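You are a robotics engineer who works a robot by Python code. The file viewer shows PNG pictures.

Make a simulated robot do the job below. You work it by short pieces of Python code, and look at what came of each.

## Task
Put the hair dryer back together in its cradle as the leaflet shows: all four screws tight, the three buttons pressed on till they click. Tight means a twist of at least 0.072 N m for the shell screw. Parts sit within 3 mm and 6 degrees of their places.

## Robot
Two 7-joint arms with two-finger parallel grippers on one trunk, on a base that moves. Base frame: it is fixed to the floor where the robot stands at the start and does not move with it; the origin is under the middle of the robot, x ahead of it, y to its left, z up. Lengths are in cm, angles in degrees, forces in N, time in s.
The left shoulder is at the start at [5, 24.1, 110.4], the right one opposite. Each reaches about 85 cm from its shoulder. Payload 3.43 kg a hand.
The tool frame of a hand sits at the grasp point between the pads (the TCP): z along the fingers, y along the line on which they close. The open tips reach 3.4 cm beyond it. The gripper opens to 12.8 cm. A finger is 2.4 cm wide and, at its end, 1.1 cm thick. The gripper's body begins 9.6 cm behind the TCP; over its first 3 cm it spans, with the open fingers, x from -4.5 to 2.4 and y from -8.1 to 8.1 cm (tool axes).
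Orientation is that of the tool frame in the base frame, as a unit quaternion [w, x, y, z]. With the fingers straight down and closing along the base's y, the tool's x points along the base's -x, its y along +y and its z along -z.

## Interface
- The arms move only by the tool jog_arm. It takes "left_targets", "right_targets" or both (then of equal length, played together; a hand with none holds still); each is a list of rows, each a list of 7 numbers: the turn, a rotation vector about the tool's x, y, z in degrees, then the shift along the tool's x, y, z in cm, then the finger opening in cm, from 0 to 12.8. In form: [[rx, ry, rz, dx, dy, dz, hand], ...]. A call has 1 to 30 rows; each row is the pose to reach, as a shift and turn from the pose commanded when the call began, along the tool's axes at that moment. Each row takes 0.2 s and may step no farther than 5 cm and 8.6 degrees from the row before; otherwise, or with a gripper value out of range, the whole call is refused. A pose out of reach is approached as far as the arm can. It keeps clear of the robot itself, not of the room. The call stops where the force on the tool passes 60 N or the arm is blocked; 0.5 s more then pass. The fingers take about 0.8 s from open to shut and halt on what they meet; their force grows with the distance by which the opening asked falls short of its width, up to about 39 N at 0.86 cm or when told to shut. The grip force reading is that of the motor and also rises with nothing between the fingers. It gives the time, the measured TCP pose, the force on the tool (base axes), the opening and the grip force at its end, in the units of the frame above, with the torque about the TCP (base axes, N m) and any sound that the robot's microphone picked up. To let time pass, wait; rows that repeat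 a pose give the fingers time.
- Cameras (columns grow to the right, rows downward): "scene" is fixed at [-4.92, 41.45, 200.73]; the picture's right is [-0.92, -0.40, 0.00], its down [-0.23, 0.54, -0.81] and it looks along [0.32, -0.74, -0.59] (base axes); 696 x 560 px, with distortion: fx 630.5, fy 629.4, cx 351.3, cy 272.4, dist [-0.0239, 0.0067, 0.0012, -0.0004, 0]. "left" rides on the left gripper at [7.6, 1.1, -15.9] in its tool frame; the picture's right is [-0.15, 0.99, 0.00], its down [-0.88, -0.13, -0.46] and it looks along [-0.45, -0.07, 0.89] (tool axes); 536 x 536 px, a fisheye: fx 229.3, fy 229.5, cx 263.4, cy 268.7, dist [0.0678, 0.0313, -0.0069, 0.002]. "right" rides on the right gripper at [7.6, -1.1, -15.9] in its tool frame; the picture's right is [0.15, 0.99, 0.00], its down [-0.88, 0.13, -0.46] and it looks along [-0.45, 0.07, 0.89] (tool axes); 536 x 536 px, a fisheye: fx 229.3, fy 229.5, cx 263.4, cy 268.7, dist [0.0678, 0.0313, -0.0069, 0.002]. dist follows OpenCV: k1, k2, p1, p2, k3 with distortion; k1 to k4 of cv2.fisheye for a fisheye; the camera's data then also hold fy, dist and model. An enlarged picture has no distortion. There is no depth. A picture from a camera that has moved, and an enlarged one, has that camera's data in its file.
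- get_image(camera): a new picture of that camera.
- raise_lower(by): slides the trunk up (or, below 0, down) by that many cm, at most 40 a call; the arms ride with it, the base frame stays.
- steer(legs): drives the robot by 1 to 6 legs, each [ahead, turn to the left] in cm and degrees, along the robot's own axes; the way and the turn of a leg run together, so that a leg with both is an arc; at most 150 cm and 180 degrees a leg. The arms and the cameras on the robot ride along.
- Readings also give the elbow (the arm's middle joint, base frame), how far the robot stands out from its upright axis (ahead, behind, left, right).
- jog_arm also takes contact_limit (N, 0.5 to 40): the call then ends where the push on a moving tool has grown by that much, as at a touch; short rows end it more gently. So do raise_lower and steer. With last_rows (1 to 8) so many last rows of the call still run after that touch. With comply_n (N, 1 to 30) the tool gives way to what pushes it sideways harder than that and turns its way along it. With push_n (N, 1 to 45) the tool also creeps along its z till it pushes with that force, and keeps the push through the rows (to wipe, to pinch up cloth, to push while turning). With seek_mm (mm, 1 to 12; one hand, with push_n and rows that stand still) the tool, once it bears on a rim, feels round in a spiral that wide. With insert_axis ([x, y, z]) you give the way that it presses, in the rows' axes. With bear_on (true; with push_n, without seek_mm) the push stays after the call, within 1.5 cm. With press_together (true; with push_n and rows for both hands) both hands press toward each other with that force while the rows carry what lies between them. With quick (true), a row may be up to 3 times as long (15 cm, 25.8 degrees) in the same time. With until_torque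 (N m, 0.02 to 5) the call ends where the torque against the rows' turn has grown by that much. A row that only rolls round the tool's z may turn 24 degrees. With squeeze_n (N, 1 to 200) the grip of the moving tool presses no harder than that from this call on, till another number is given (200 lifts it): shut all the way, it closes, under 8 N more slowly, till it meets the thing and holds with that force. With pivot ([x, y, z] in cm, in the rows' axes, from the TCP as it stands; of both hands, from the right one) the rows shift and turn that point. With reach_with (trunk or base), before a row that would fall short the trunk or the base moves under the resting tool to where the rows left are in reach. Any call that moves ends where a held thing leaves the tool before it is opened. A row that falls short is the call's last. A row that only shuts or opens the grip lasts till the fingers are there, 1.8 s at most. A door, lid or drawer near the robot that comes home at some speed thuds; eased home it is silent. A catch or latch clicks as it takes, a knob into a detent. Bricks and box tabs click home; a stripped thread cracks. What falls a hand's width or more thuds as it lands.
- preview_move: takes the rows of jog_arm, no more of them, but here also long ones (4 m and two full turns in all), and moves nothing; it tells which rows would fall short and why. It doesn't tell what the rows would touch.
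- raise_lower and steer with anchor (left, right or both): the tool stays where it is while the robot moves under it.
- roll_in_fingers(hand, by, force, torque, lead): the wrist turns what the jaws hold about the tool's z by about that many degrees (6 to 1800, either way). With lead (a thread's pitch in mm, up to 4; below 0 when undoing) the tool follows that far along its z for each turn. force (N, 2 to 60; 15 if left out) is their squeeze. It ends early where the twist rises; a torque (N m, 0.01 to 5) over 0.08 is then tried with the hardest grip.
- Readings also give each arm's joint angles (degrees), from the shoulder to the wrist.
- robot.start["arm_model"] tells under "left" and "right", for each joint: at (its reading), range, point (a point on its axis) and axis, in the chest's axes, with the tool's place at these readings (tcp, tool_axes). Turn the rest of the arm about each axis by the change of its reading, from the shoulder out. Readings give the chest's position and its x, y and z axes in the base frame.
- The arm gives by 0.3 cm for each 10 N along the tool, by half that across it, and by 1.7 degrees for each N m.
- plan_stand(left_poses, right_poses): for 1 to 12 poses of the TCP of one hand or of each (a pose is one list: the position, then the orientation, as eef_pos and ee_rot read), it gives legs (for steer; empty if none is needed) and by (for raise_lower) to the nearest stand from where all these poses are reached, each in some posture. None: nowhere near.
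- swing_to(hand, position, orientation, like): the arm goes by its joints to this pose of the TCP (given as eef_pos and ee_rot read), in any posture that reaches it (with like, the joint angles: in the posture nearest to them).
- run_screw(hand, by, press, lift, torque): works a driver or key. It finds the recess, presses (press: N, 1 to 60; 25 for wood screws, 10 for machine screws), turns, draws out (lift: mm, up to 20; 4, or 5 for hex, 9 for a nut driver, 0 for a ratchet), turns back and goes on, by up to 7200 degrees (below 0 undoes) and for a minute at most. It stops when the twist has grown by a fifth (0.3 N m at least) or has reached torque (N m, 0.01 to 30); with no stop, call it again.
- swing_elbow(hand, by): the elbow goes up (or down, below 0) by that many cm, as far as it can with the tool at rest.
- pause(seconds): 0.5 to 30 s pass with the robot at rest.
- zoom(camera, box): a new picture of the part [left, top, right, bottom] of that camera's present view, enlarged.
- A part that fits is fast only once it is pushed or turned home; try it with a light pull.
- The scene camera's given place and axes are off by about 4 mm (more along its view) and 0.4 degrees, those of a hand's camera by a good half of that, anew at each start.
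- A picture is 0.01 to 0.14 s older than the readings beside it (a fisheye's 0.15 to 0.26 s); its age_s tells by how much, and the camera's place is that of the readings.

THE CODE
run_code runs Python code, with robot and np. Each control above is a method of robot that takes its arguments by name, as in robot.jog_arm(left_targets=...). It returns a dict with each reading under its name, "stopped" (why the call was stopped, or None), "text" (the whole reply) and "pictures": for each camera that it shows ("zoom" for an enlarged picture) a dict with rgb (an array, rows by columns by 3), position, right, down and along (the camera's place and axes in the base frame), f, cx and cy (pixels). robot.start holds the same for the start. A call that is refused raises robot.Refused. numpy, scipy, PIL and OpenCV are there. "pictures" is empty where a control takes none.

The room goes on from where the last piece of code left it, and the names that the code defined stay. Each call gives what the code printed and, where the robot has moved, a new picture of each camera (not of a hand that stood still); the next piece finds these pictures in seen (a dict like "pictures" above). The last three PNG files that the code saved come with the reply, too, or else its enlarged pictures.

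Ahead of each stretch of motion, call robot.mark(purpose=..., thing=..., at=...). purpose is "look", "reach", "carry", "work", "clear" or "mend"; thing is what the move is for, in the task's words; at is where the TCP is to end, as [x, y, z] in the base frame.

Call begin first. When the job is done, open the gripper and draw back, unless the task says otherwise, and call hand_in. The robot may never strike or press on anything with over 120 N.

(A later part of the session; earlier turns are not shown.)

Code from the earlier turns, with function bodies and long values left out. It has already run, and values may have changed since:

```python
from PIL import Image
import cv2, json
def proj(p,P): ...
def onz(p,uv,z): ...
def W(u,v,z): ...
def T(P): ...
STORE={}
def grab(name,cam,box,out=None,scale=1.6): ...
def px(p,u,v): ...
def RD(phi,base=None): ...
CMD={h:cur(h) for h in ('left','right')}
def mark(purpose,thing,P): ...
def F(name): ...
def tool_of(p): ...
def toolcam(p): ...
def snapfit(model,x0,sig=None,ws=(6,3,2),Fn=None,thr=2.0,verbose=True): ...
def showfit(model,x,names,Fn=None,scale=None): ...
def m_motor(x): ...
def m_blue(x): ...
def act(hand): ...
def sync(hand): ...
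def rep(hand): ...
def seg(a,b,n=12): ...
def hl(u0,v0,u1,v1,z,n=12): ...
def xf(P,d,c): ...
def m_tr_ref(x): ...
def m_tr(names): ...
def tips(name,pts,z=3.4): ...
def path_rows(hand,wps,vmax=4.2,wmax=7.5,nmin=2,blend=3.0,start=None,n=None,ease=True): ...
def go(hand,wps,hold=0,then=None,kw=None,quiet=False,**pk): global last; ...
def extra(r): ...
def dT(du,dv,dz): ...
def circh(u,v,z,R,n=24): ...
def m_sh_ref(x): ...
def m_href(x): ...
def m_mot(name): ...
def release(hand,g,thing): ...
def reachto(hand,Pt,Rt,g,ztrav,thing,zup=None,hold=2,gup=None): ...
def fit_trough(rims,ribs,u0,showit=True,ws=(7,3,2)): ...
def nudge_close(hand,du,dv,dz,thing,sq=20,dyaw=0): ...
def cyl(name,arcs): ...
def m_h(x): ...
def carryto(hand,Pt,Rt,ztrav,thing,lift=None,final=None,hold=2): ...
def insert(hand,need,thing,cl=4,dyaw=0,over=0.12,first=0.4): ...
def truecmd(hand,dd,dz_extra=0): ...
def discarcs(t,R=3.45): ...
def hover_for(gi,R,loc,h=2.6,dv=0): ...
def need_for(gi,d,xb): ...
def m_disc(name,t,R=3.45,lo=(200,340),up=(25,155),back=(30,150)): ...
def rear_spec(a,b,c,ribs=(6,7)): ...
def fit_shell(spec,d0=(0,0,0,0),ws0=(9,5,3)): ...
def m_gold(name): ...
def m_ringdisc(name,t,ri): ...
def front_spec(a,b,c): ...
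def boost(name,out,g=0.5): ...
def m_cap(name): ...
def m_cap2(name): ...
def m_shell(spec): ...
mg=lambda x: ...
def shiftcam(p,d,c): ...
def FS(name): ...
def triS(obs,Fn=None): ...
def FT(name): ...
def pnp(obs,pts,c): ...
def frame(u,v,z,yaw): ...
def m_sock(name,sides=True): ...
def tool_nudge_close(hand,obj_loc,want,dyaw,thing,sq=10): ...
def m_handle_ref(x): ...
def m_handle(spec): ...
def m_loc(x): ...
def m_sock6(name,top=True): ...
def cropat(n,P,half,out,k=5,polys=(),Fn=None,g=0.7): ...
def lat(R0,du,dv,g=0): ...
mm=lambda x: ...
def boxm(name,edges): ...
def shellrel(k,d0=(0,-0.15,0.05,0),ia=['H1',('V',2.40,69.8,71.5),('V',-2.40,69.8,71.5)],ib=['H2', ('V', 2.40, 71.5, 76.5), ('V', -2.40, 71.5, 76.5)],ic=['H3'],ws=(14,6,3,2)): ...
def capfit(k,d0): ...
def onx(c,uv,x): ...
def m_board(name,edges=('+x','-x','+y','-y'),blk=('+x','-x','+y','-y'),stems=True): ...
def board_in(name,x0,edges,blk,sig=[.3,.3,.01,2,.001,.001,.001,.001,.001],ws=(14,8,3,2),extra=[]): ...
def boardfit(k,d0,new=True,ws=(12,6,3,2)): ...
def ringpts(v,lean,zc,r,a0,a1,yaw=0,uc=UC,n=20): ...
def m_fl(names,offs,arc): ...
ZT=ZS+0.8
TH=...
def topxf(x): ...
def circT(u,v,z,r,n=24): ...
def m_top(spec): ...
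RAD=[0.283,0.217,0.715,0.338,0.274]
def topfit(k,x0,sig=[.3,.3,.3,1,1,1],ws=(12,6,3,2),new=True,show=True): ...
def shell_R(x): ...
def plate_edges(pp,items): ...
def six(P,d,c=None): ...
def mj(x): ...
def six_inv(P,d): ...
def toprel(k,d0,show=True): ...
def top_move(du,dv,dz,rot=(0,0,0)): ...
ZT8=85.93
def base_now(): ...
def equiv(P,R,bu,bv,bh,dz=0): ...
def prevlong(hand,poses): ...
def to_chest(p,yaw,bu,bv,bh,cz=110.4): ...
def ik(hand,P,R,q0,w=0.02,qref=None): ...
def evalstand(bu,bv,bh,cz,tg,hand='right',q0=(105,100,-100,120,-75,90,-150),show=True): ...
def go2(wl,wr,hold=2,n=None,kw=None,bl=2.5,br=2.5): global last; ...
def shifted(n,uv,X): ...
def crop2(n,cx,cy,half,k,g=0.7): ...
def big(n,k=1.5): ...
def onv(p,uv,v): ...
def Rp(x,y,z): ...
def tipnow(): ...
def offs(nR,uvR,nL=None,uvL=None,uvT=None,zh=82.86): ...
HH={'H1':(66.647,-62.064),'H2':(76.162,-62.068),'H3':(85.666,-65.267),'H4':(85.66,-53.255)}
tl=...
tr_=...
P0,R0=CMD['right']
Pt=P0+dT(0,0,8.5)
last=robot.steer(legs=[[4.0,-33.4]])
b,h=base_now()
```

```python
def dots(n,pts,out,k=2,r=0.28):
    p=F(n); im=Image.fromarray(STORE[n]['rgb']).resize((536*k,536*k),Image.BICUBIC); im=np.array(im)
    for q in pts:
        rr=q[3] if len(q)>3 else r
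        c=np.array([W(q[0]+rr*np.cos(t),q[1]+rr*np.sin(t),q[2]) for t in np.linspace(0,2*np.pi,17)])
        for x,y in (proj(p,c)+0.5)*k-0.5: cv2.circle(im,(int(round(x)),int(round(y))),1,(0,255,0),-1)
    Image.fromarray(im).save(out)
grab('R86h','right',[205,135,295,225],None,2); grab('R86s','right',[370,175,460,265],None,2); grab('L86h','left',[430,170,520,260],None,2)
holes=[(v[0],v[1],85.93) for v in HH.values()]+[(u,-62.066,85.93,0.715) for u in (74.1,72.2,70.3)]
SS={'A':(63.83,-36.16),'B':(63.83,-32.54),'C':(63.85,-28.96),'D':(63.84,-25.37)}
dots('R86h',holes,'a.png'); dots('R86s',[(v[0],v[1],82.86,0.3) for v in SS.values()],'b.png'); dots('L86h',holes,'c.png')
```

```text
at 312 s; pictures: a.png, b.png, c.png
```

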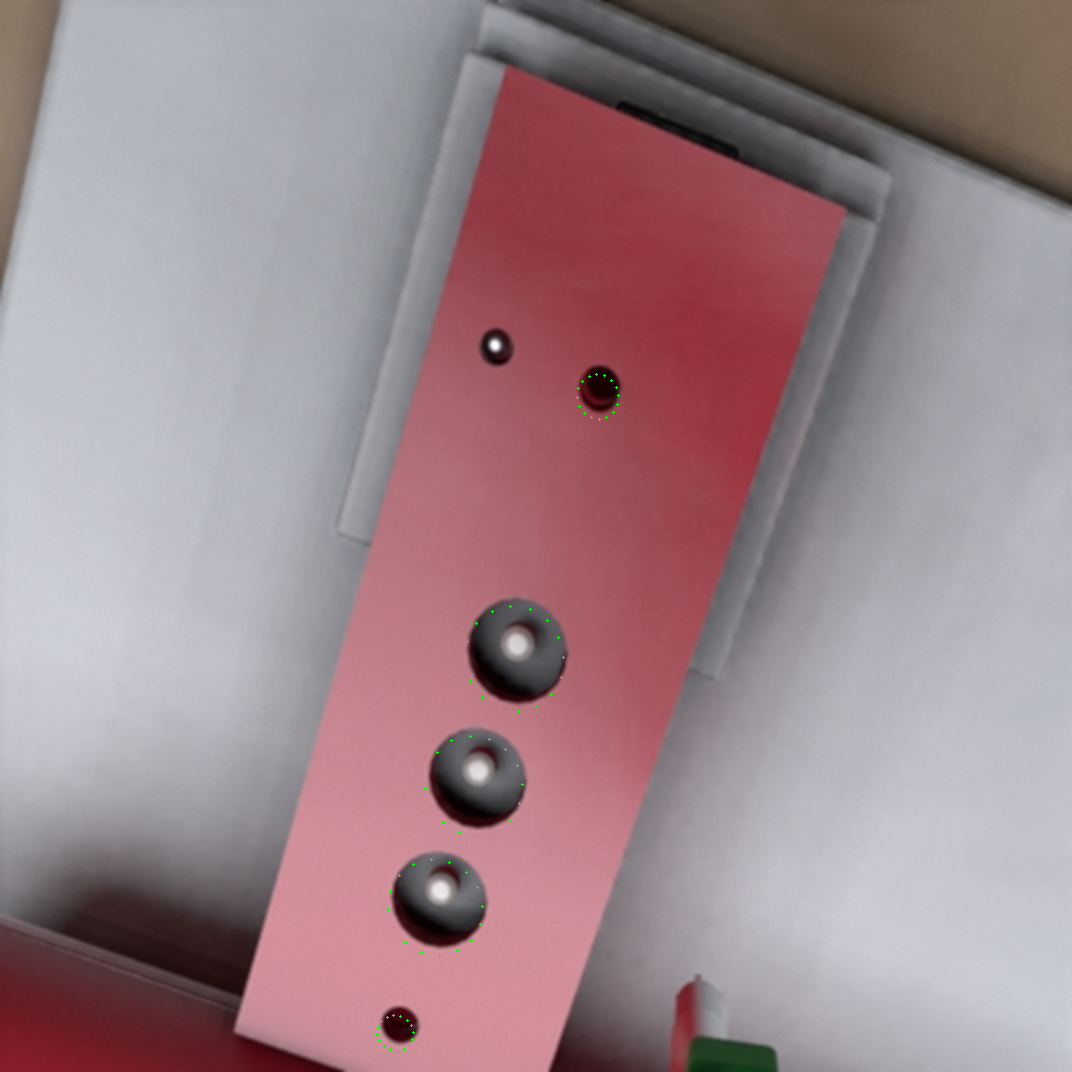

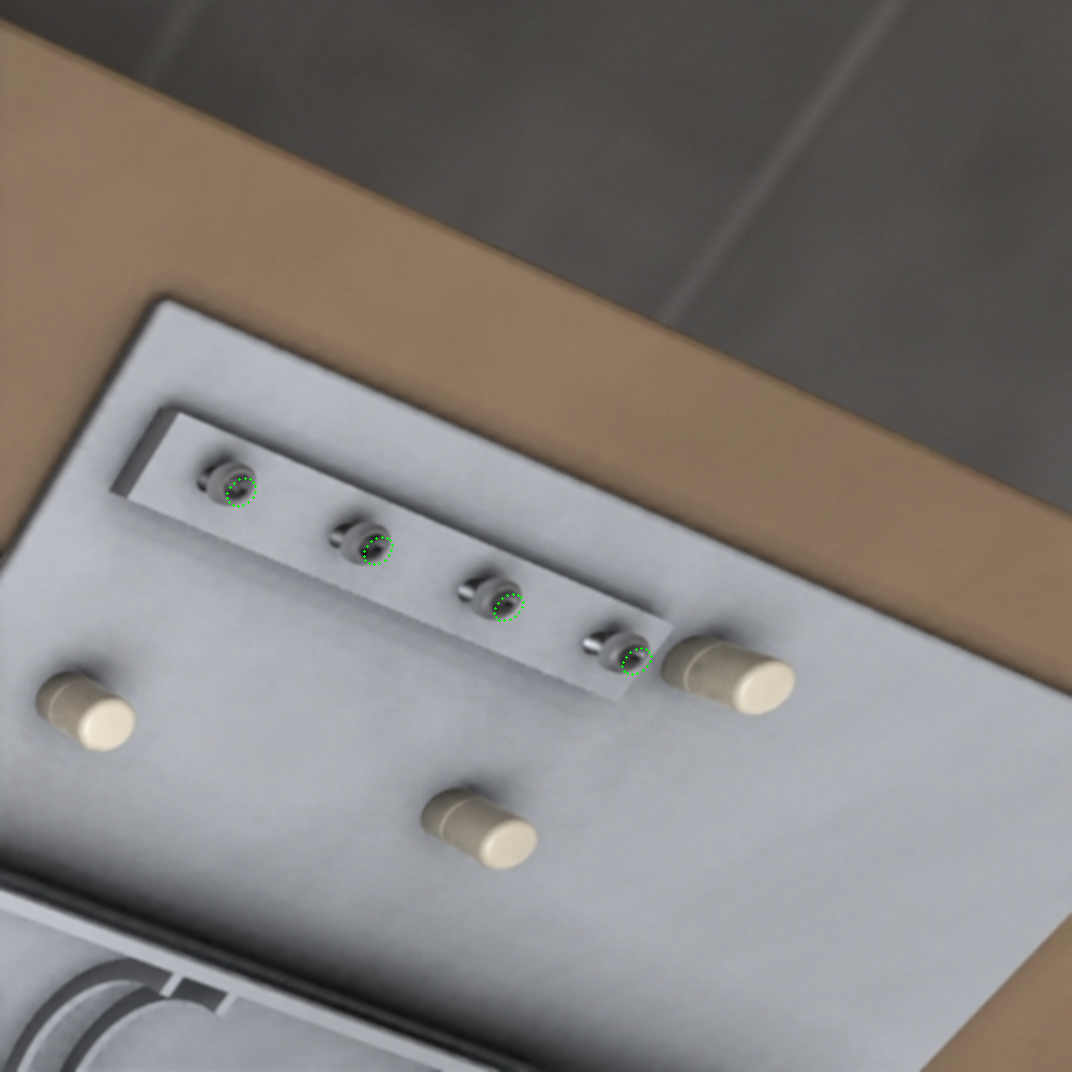

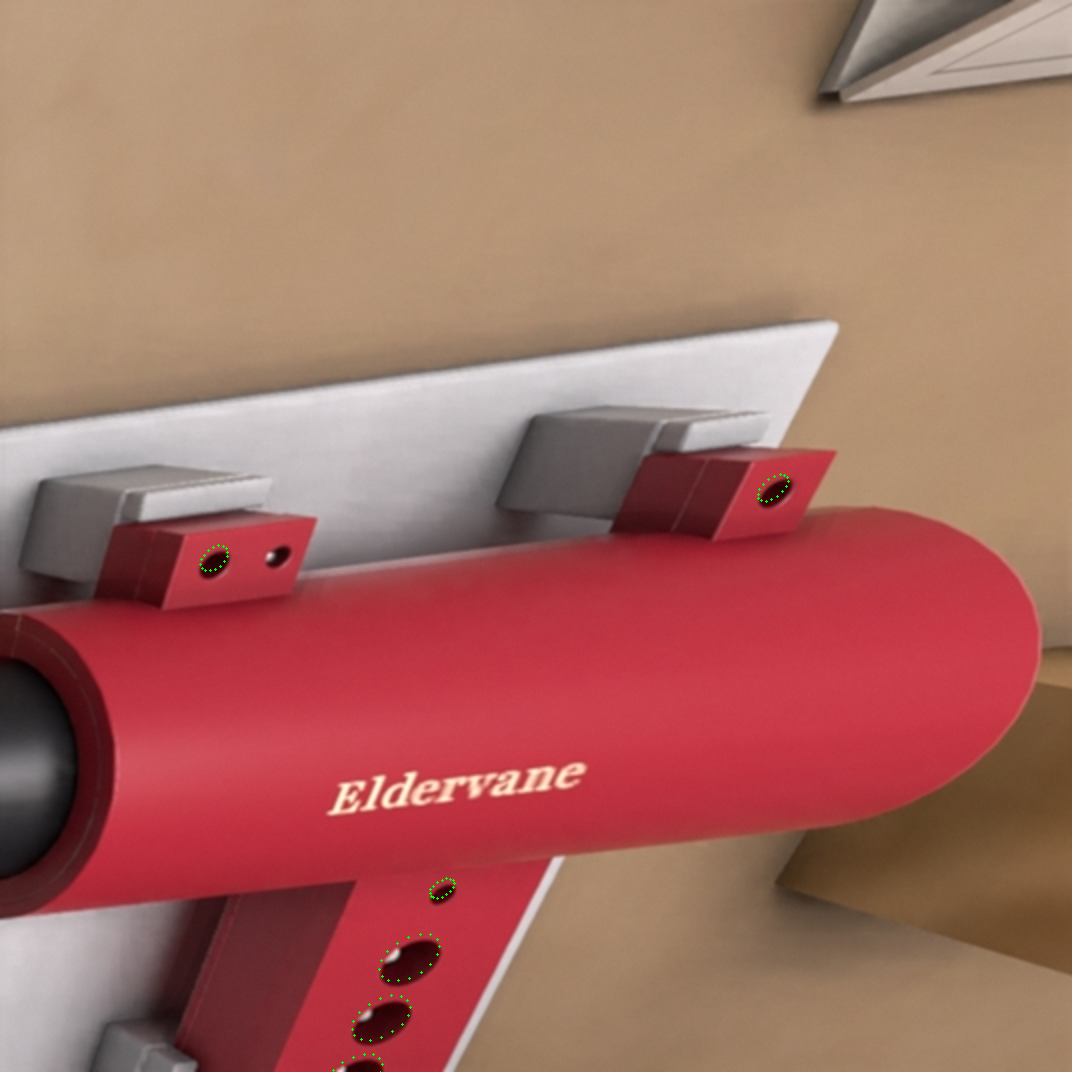

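```python
R180=RD(180); PADL=np.array([-0.18,0.12,0])
def over(u,v,z,off=0.0,R=None):
    R=R180 if R is None else R
    return W(u,v,z)-R@(PADL+np.array([off,0,0]))
Pt=over(63.8,-36.2,87.2)
mark('reach','shell screw',Pt)
wl=[(W(69,-33.8,95.5),R180,2.2),(Pt+dT(0,0,3),R180,2.2,3.0),(Pt,R180,2.2,1.8)]
PARK=W(65,-82,105)
wr=[(W(67,-72,105.6),RD(4),0),(PARK,RD(0),0)]
go2(wl,wr)
grab('L87a','left',[215,195,315,295],'a.png',2)
```

```text
left t 314.7 stop: None | T [ 63.988 -36.193  87.231] yaw 179.79 tilt [-0.18 -0.18] | F [-0.2 -0.4  0.2] M [-0.    0.01 -0.03] gap 2.21 gf 0.2 | q [96.6, 55.6, -124.1, 135.5, -108.4, 67.4, 88.3] | err [ 0.01 -0.11  0.03] read [-0.18 -0.04 -0.01] chest z 121.73
right t 314.7 stop: None | T [ 65.188 -81.848 105.102] yaw 0.24 tilt [-0.33 -0.2 ] | F [ 0.5 -0.4 -2.5] M [0.05 0.01 0.  ] gap 4.18 gf 37.2 | q [91.1, 59.3, -76.7, 126.1, 99.1, -101.4, 61.3] | err [0.19 0.15 0.1 ] read [-0.06  0.12 -0.06] chest z 121.73
   > left_mean force: [-0.46, 0.18, -0.2]
   > right_mean force: [0.24, -0.29, -3.14]
at 315 s; pictures: scene, right, left, a.png
```

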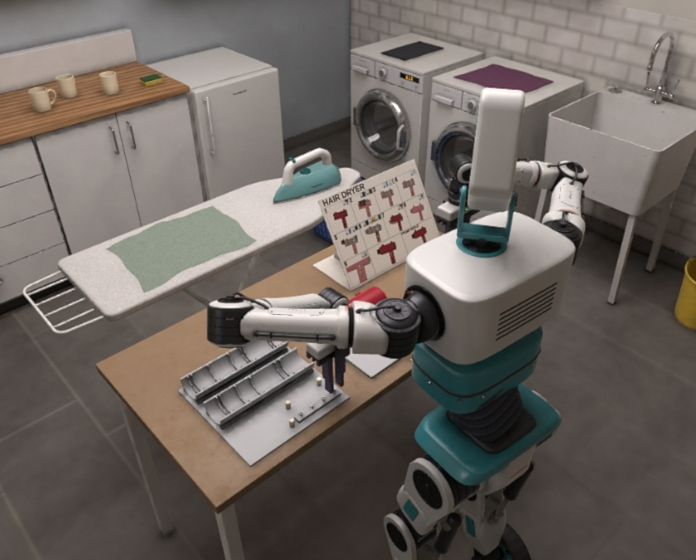

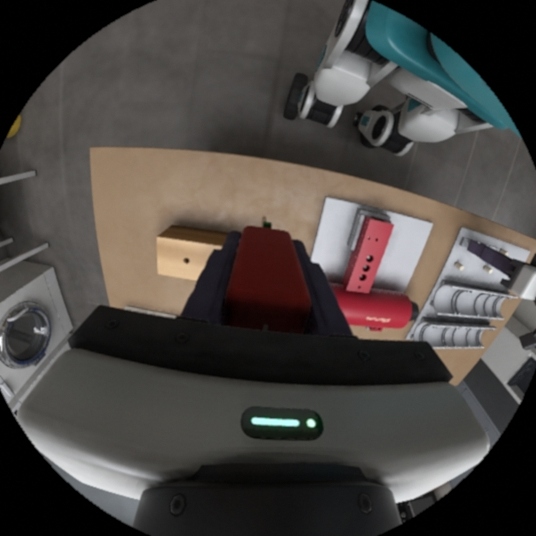

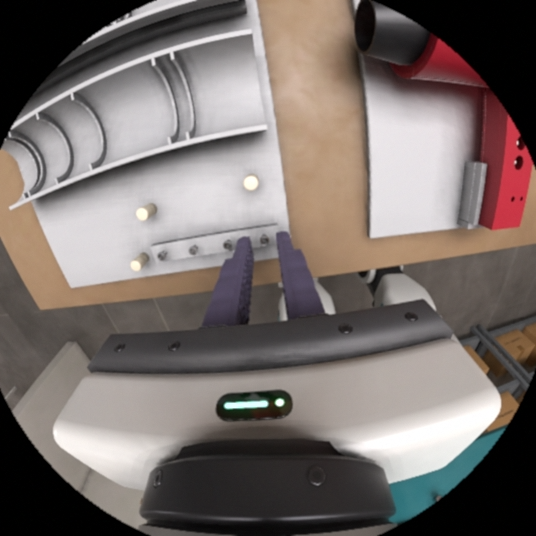

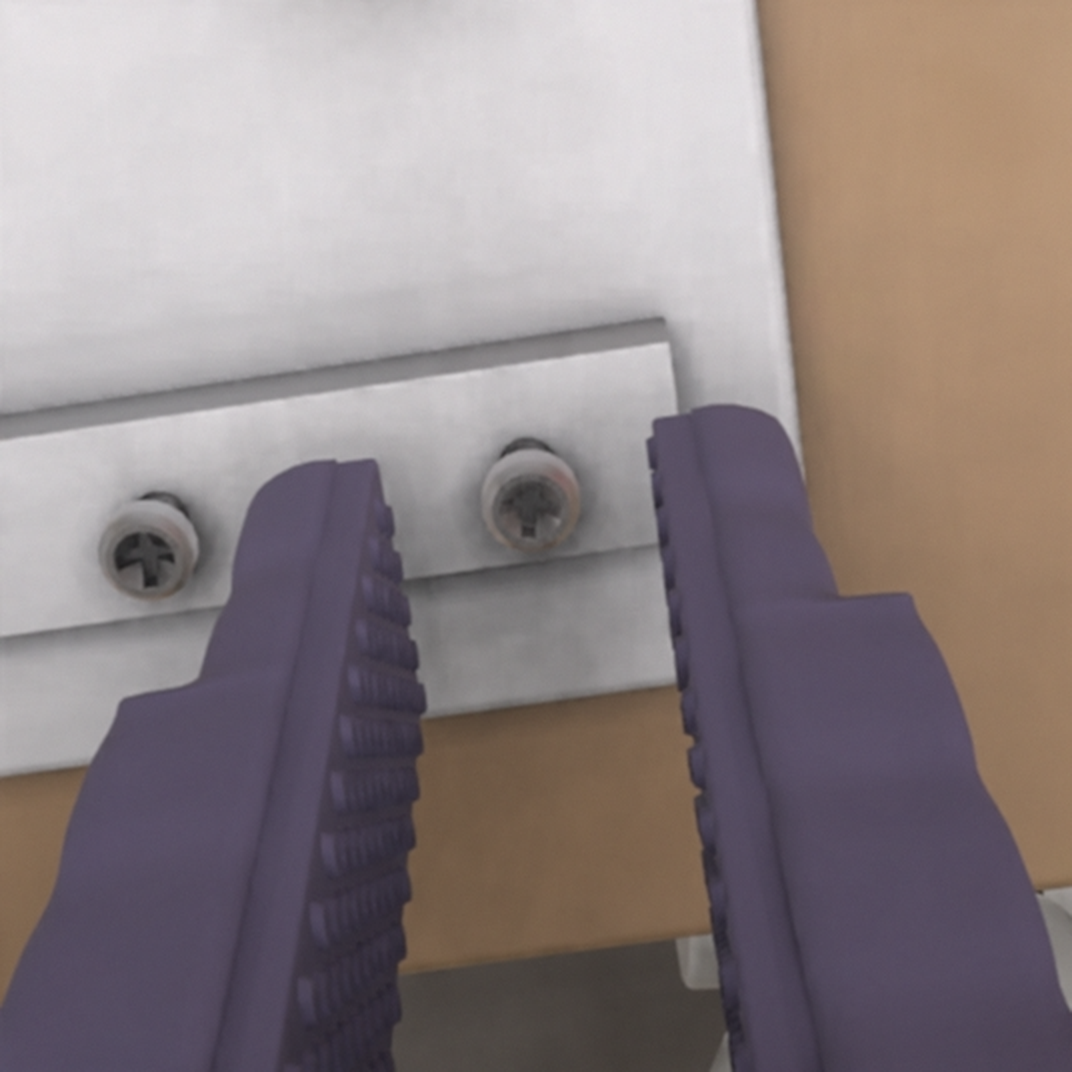

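```python
P,R=act('left')
zt=P[2]-82.86
print(zt,tips('L87a',[(531,510),(146,561)],zt))
print('pads',tips('L87a',[(378,460),(426,700),(654,422)],3.33))
print(T(onz(F('L87a'),px(STORE['L87a'],531,510),82.86)),T(onz(F('L87a'),px(STORE['L87a'],146,561),82.86)))
Image.fromarray(np.hstack([crop2('L87a',531,500,40,10),crop2('L87a',146,550,40,10)])).save('a.png')
```

```text
4.370627138516099 [[-0.078  0.128  4.371]
 [-0.05  -3.5    4.371]]
pads [[ 0.955 -1.063  3.33 ]
 [-1.371 -1.031  3.33 ]
 [ 0.944  1.347  3.33 ]]
[ 63.896 -36.335  82.86 ] [ 63.941 -32.709  82.86 ]
at 315 s; pictures: a.png
```

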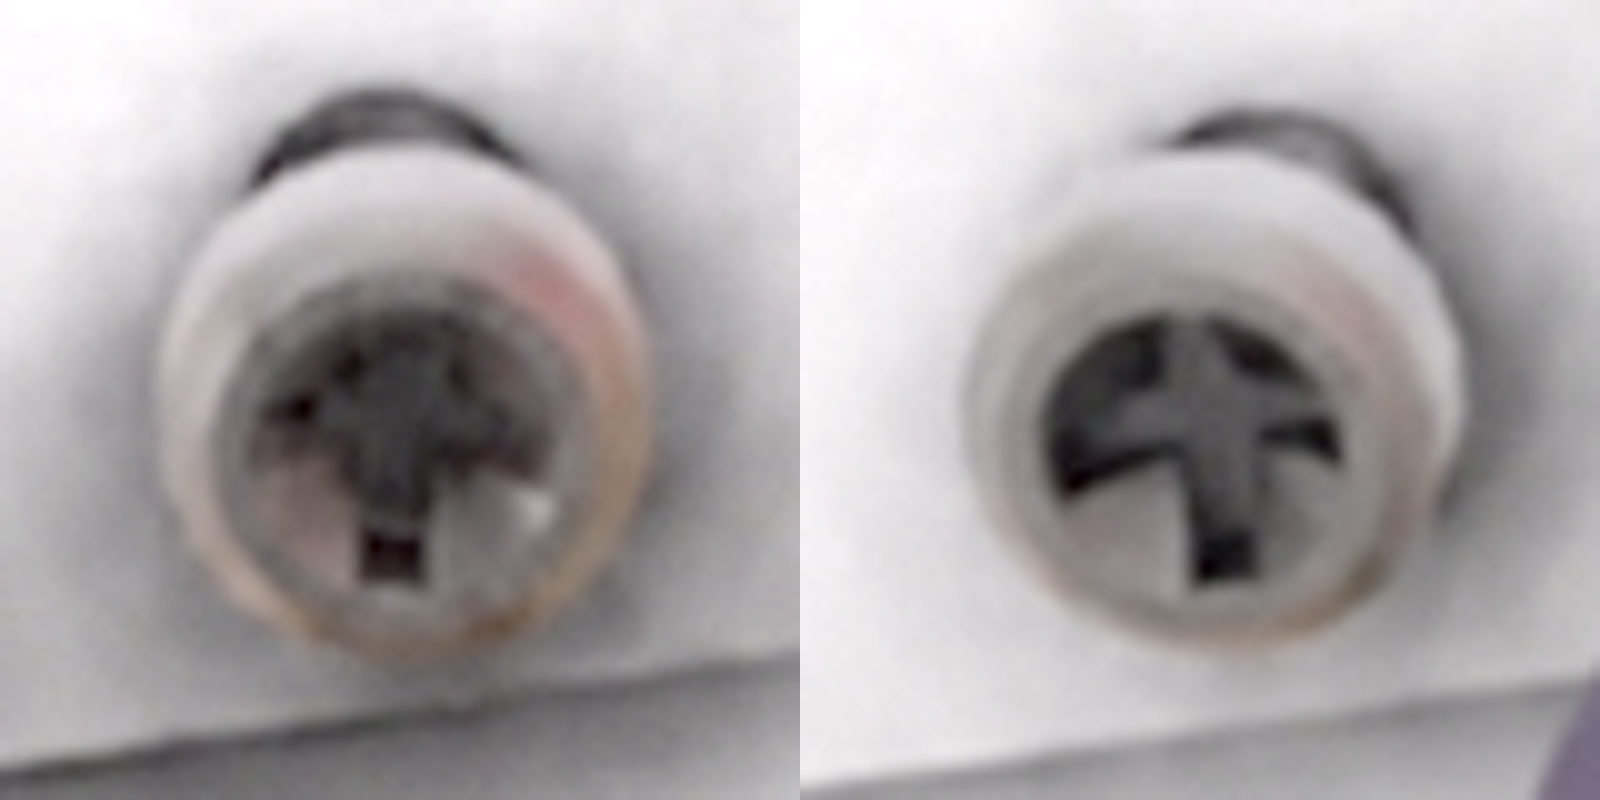

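```python
tool_nudge_close('left',(-0.078,0.128,4.37),(-0.15,0.13,2.68),0.0,'shell screw',sq=18)
grab('L88a','left',[235,210,295,270],'a.png',2)
```

```text
left t 317.2 stop: None | T [ 64.092 -36.215  85.547] yaw 179.74 tilt [-0.14 -0.07] | F [-1.3  0.2  0. ] M [-0.03  0.01 -0.03] gap 0.82 gf 14.7 | q [93.5, 54.4, -125.4, 133.3, -111.9, 65.4, 88.9] | err [ 0.04 -0.02  0.01] read [-0.13  0.14 -0.01] chest z 122.26
   > left_mean force: [-0.12, -0.07, 0.13]
   > right_mean force: [0.03, 0.0, -3.36]
at 317 s; pictures: scene, left, a.png
```

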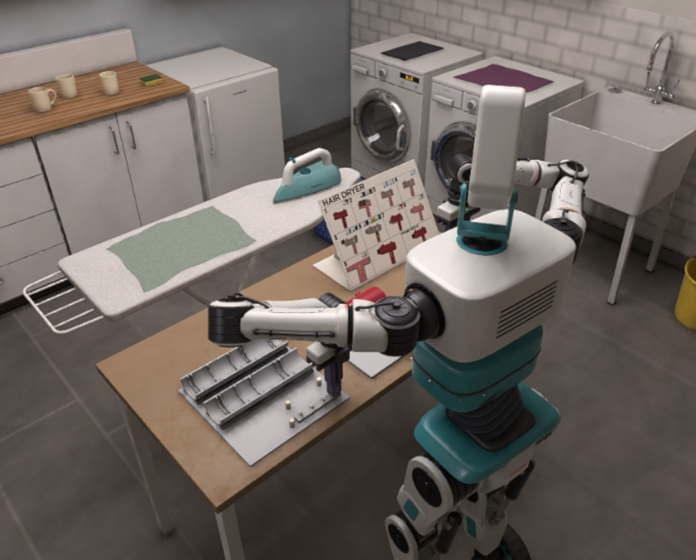

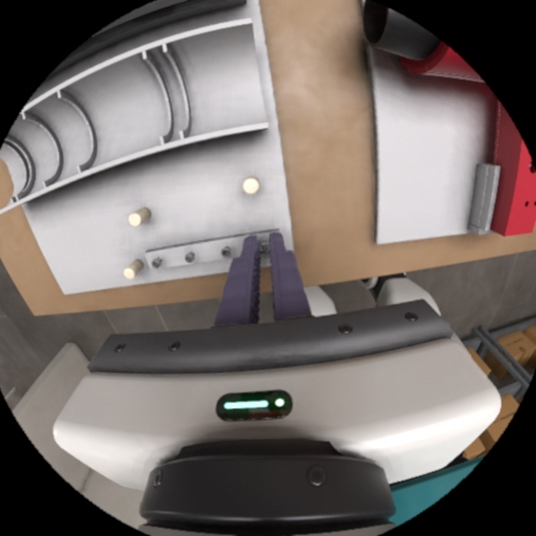

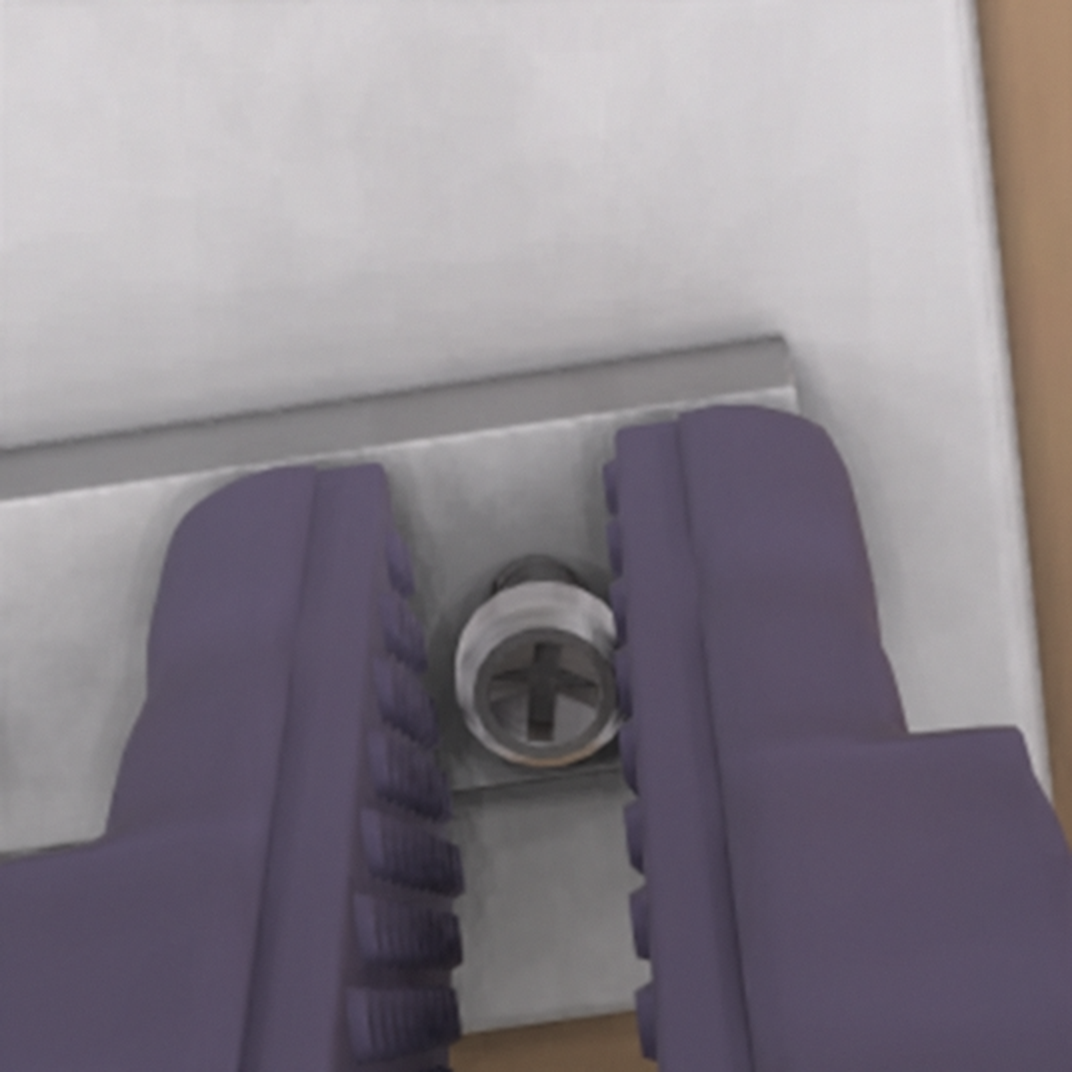

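```python
sync('left')
Pt=over(*HH['H1'],91.3,off=0.03)
carryto('left',Pt,R180,93.0,'shell screw',lift=1.6)
grab('L89a','left',[235,210,295,270],'a.png',2)
grab('R89a','right',[345,205,405,265],'b.png',2)
```

```text
left t 320.1 stop: None | T [ 66.807 -62.071  91.28 ] yaw 180.16 tilt [ 0.15 -0.03] | F [-0.7 -0.1 -0.6] M [-0.02  0.   -0.01] gap 0.79 gf 29.0 | q [95.0, 5.3, -107.6, 102.5, -88.8, 72.3, 102.5] | err [ 0.01 -0.13 -0.02] read [-0.07  0.12 -0.14] chest z 121.67
   > left_mean force: [-0.04, 0.0, -0.02]
   > right_mean force: [0.23, -0.08, -3.38]
at 320 s; pictures: scene, left, a.png, b.png
```

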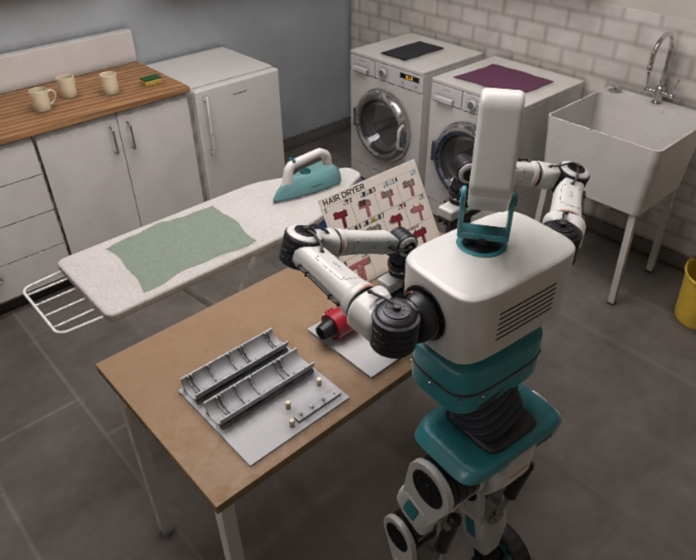

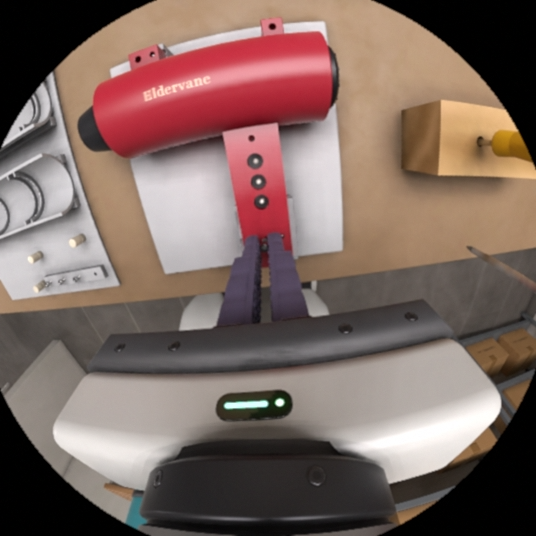

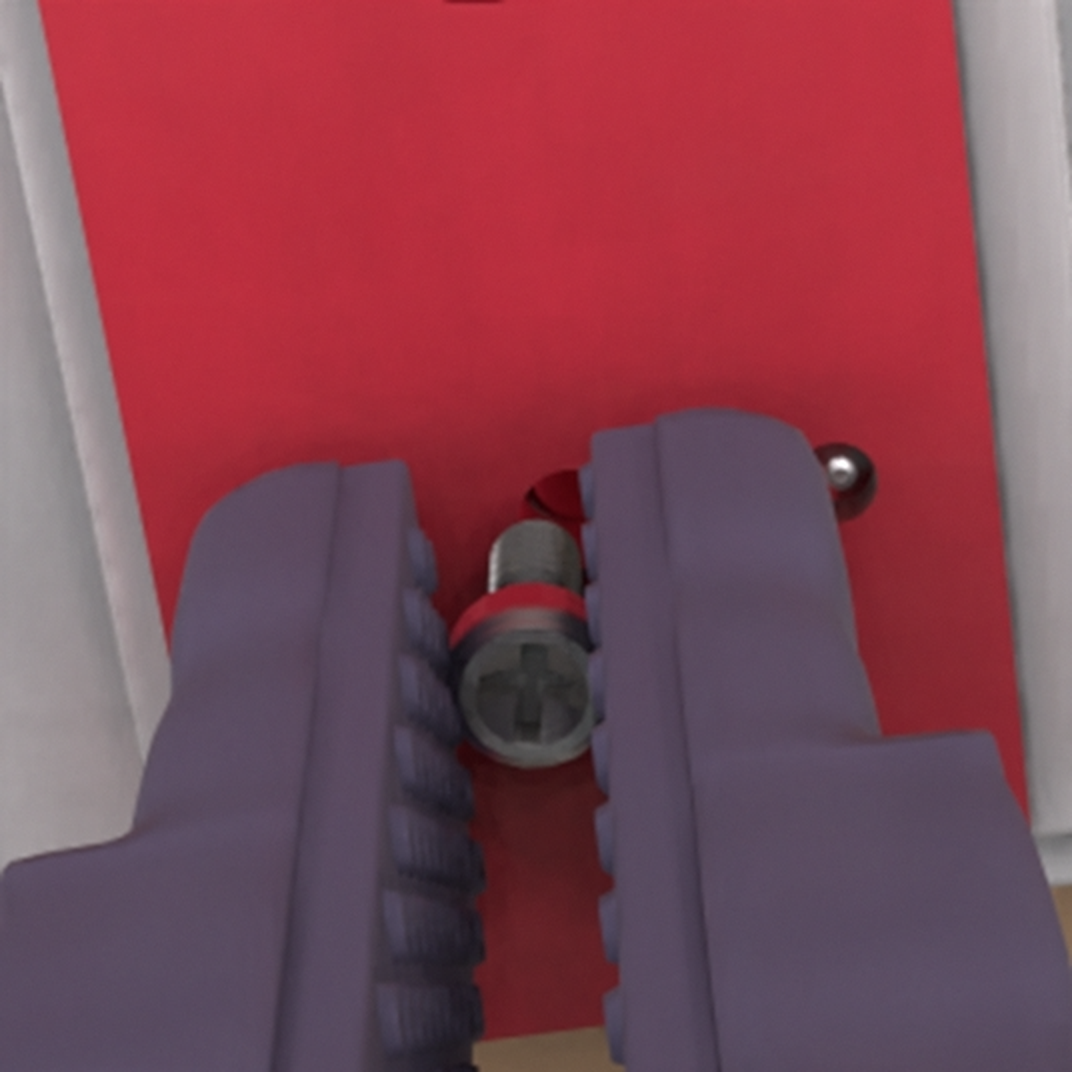

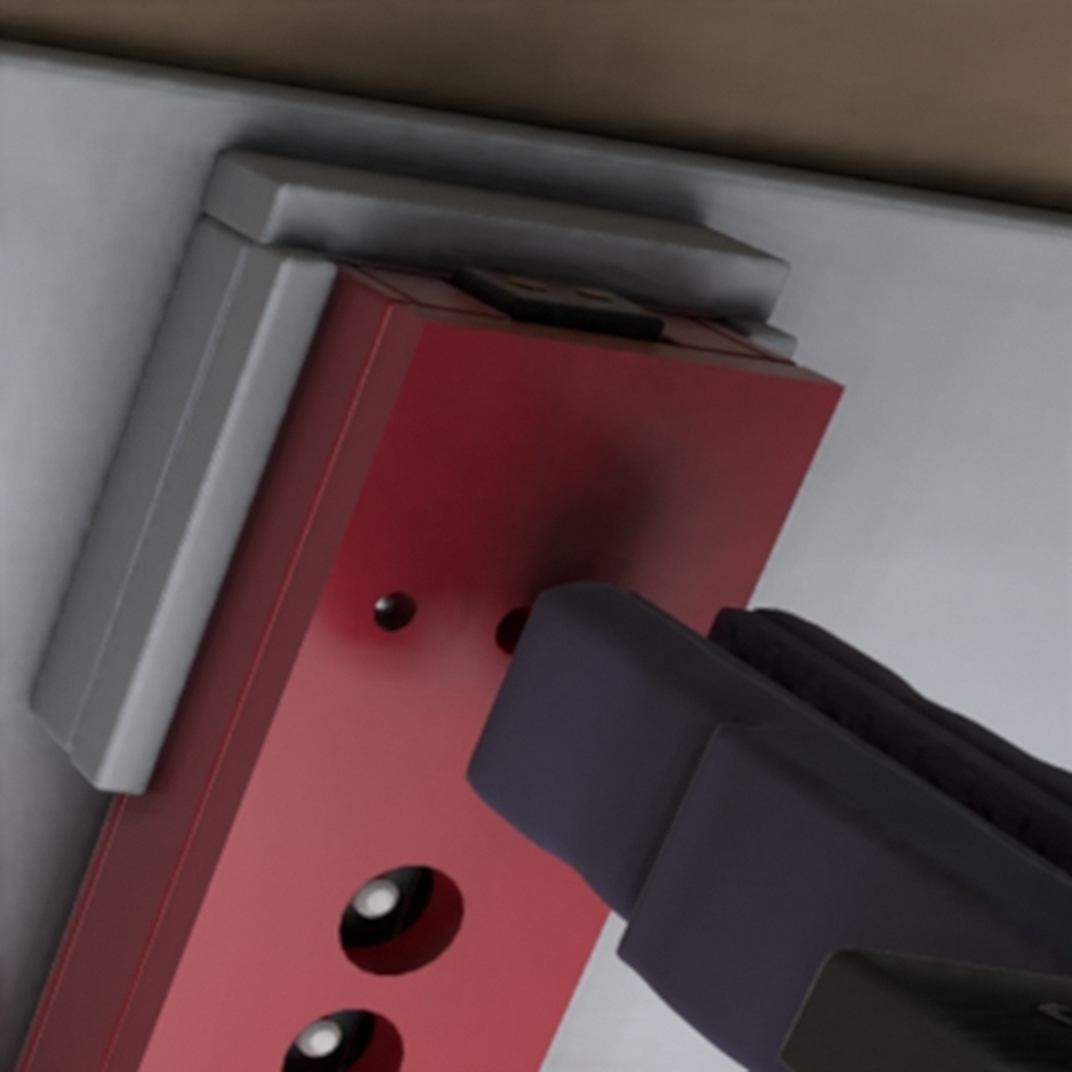

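```python
Image.fromarray(crop2('L89a',545,610,95,6)).save('a.png')
print('head',tips('L89a',[(531,697),(470,697),(592,697)],2.68))
print('shank',tips('L89a',[(490,570),(583,570),(537,520)],4.7))
grab('L89b','left',[225,140,305,260],'b.png',2)
print(TH, ZT, ZT8, RAD)
```

```text
head [[-0.146  0.13   2.68 ]
 [-0.101 -0.177  2.68 ]
 [-0.192  0.436  2.68 ]]
shank [[-0.182 -0.101  4.7  ]
 [-0.257  0.409  4.7  ]
 [ 0.069  0.199  4.7  ]]
{'H1': (66.647, -62.064, 0), 'H2': (76.162, -62.068, 0), 'H3': (85.666, -65.267, 3), 'H4': (85.66, -53.255, 3), 'P1': (66.64, -63.585, 1), 'P4': (85.68, -54.654, 4), 'B1': (74.1, -62.066, 2), 'B2': (72.2, -62.066, 2), 'B3': (70.3, -62.066, 2)} 85.92999999999999 85.93 [0.283, 0.217, 0.715, 0.338, 0.274]
at 320 s; pictures: a.png, b.png
```

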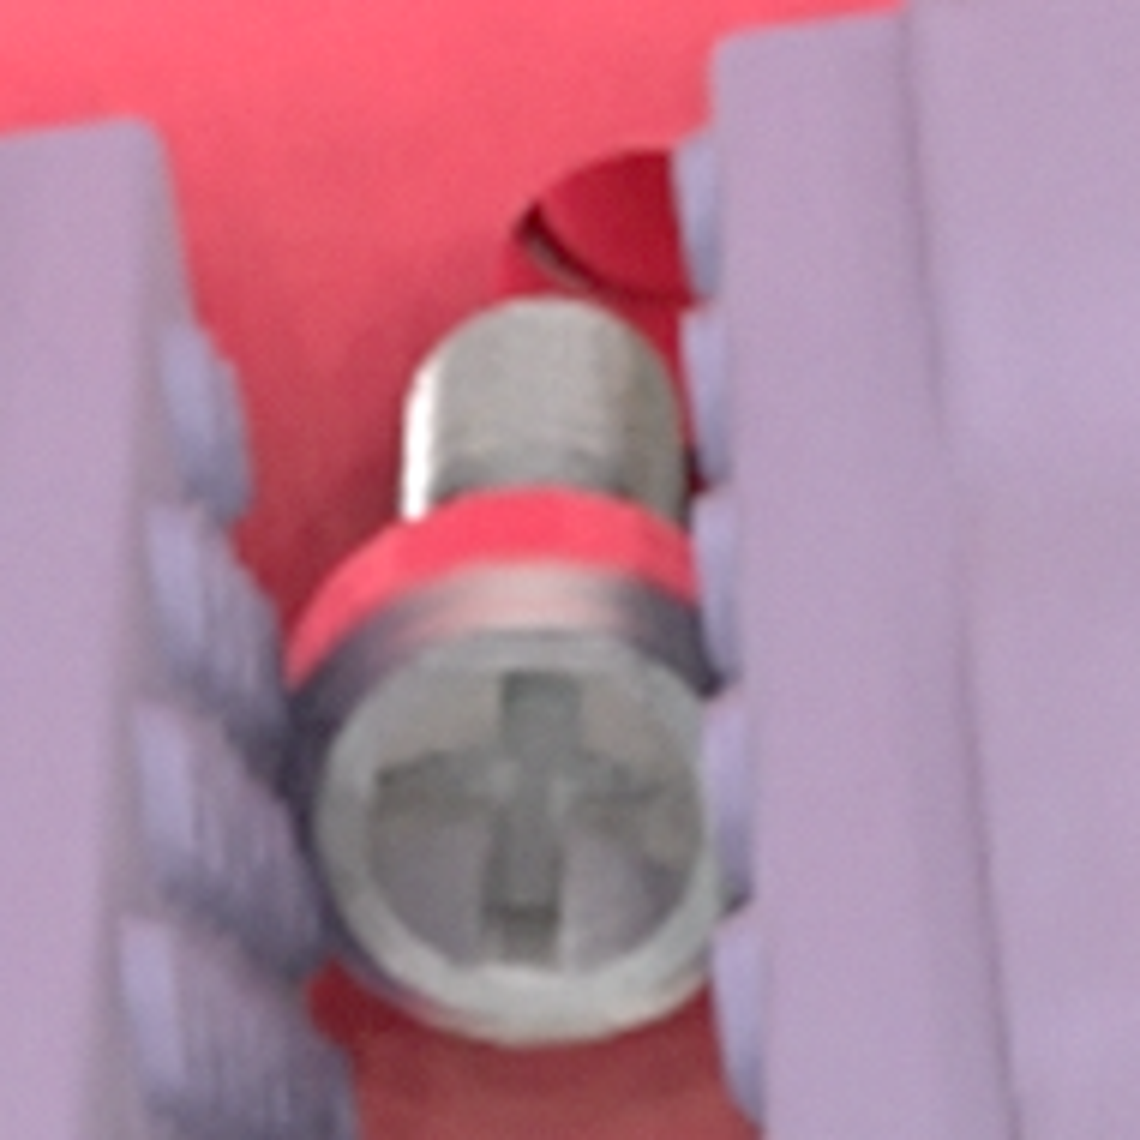

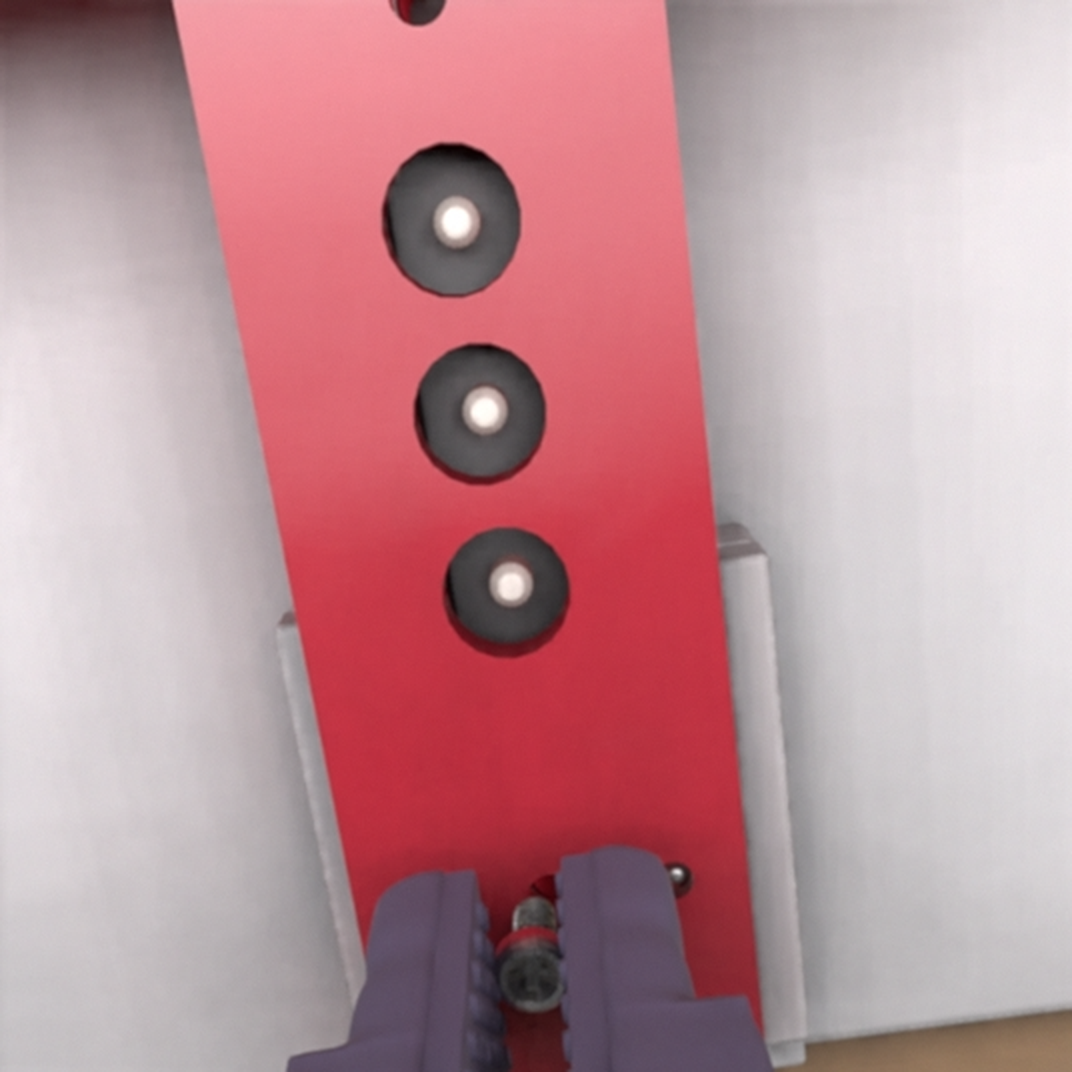

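```python
def toolrel(n,X):
    P,R=tool_of(STORE[n]); return R.T@(X-P)
spec={'L89b':['B1','B2','B3',('e',-2.4,68,76) ][:3]}
m=m_top({'L89b':['B1','B2','B3']})
x=snapfit(m,[76.162,-62.068,85.93,0,0,0],sig=[1,1,0.3,0.3,0.01,0.01],ws=(10,4,2))
showfit(m,x,['L89b'])
h=topxf(x)([66.647,-62.064,85.93])[0]; print('H1 by B fit',T(h),toolrel('L89b',h))
P,R=act('left')
for z in (P[2]-85.93,P[2]-x[2]):
    print(z,onz(toolcam(STORE['L89a']),(285-0.5,259.7-0.5),z), tips('L89a',[(843,482)],z))
```

```text
fit [ 76.087 -61.892  86.119   1.65   -0.      0.   ] | per edge (n,mean,sd): 4/0.2/0.7 5/-0.1/1.4 6/-0.1/0.5
H1 by B fit [ 66.576 -62.162  86.119] [-0.245  0.088  5.161]
5.350123815278707 [-0.183  0.351  5.35 ] [[-0.192  1.911  5.35 ]]
5.16119759843518 [-0.116  0.358  5.161] [[-0.125  1.904  5.161]]
at 320 s; pictures: z1.png
```

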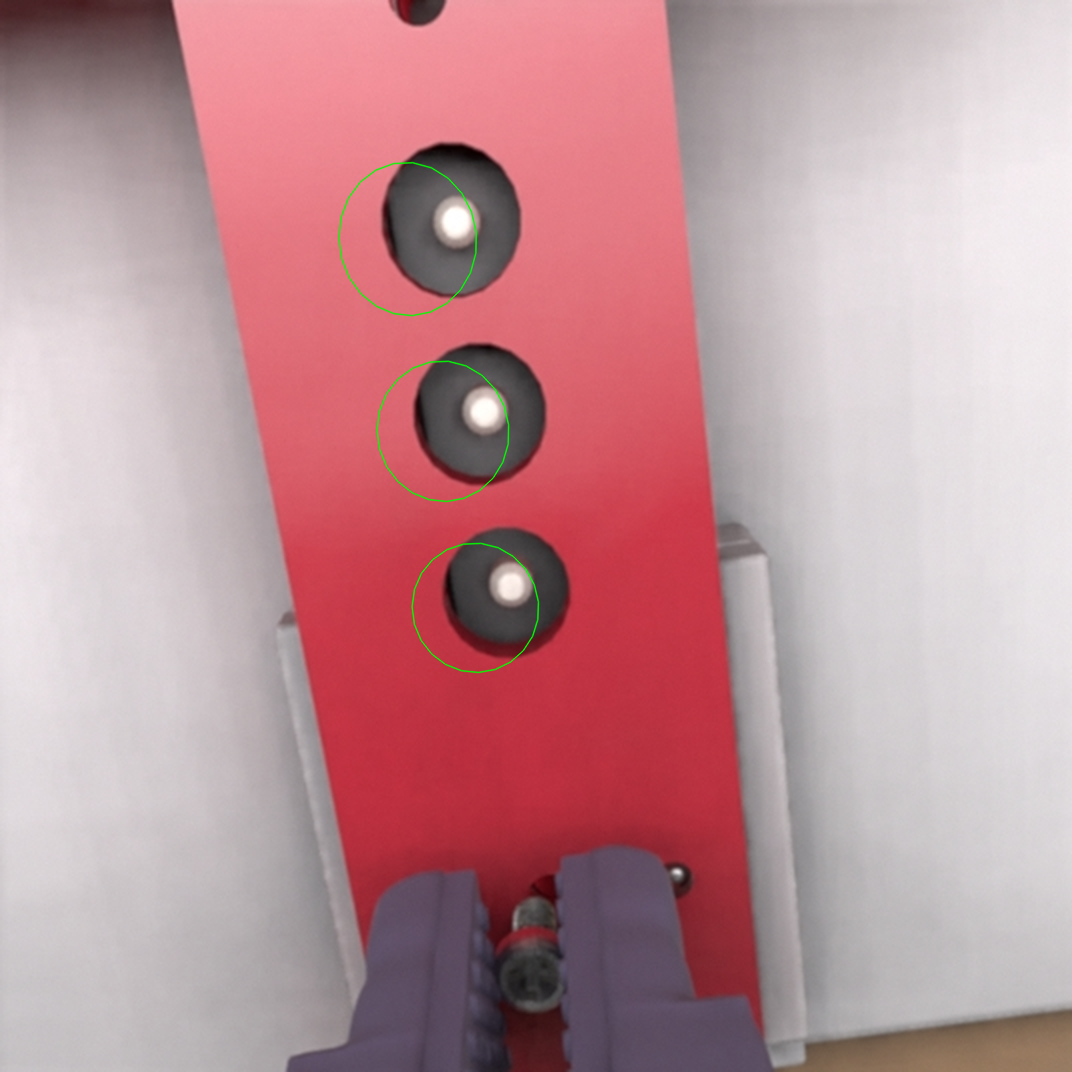

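```python
x=snapfit(m,[76.162,-62.38,85.93,0,0,0],sig=[1,1,0.3,0.5,0.01,0.01],ws=(8,4,2))
showfit(m,x,['L89b'])
h=topxf(x)([66.647,-62.064,85.93])[0]; print('H1 by B fit',T(h),toolrel('L89b',h))
```

```text
fit [ 76.191 -62.421  86.053   0.087  -0.     -0.   ] | per edge (n,mean,sd): 24/-0.1/0.1 24/-0.0/0.2 24/-0.0/0.1
H1 by B fit [ 66.676 -62.432  86.053] [-0.145  0.358  5.227]
at 320 s; pictures: z1.png
```

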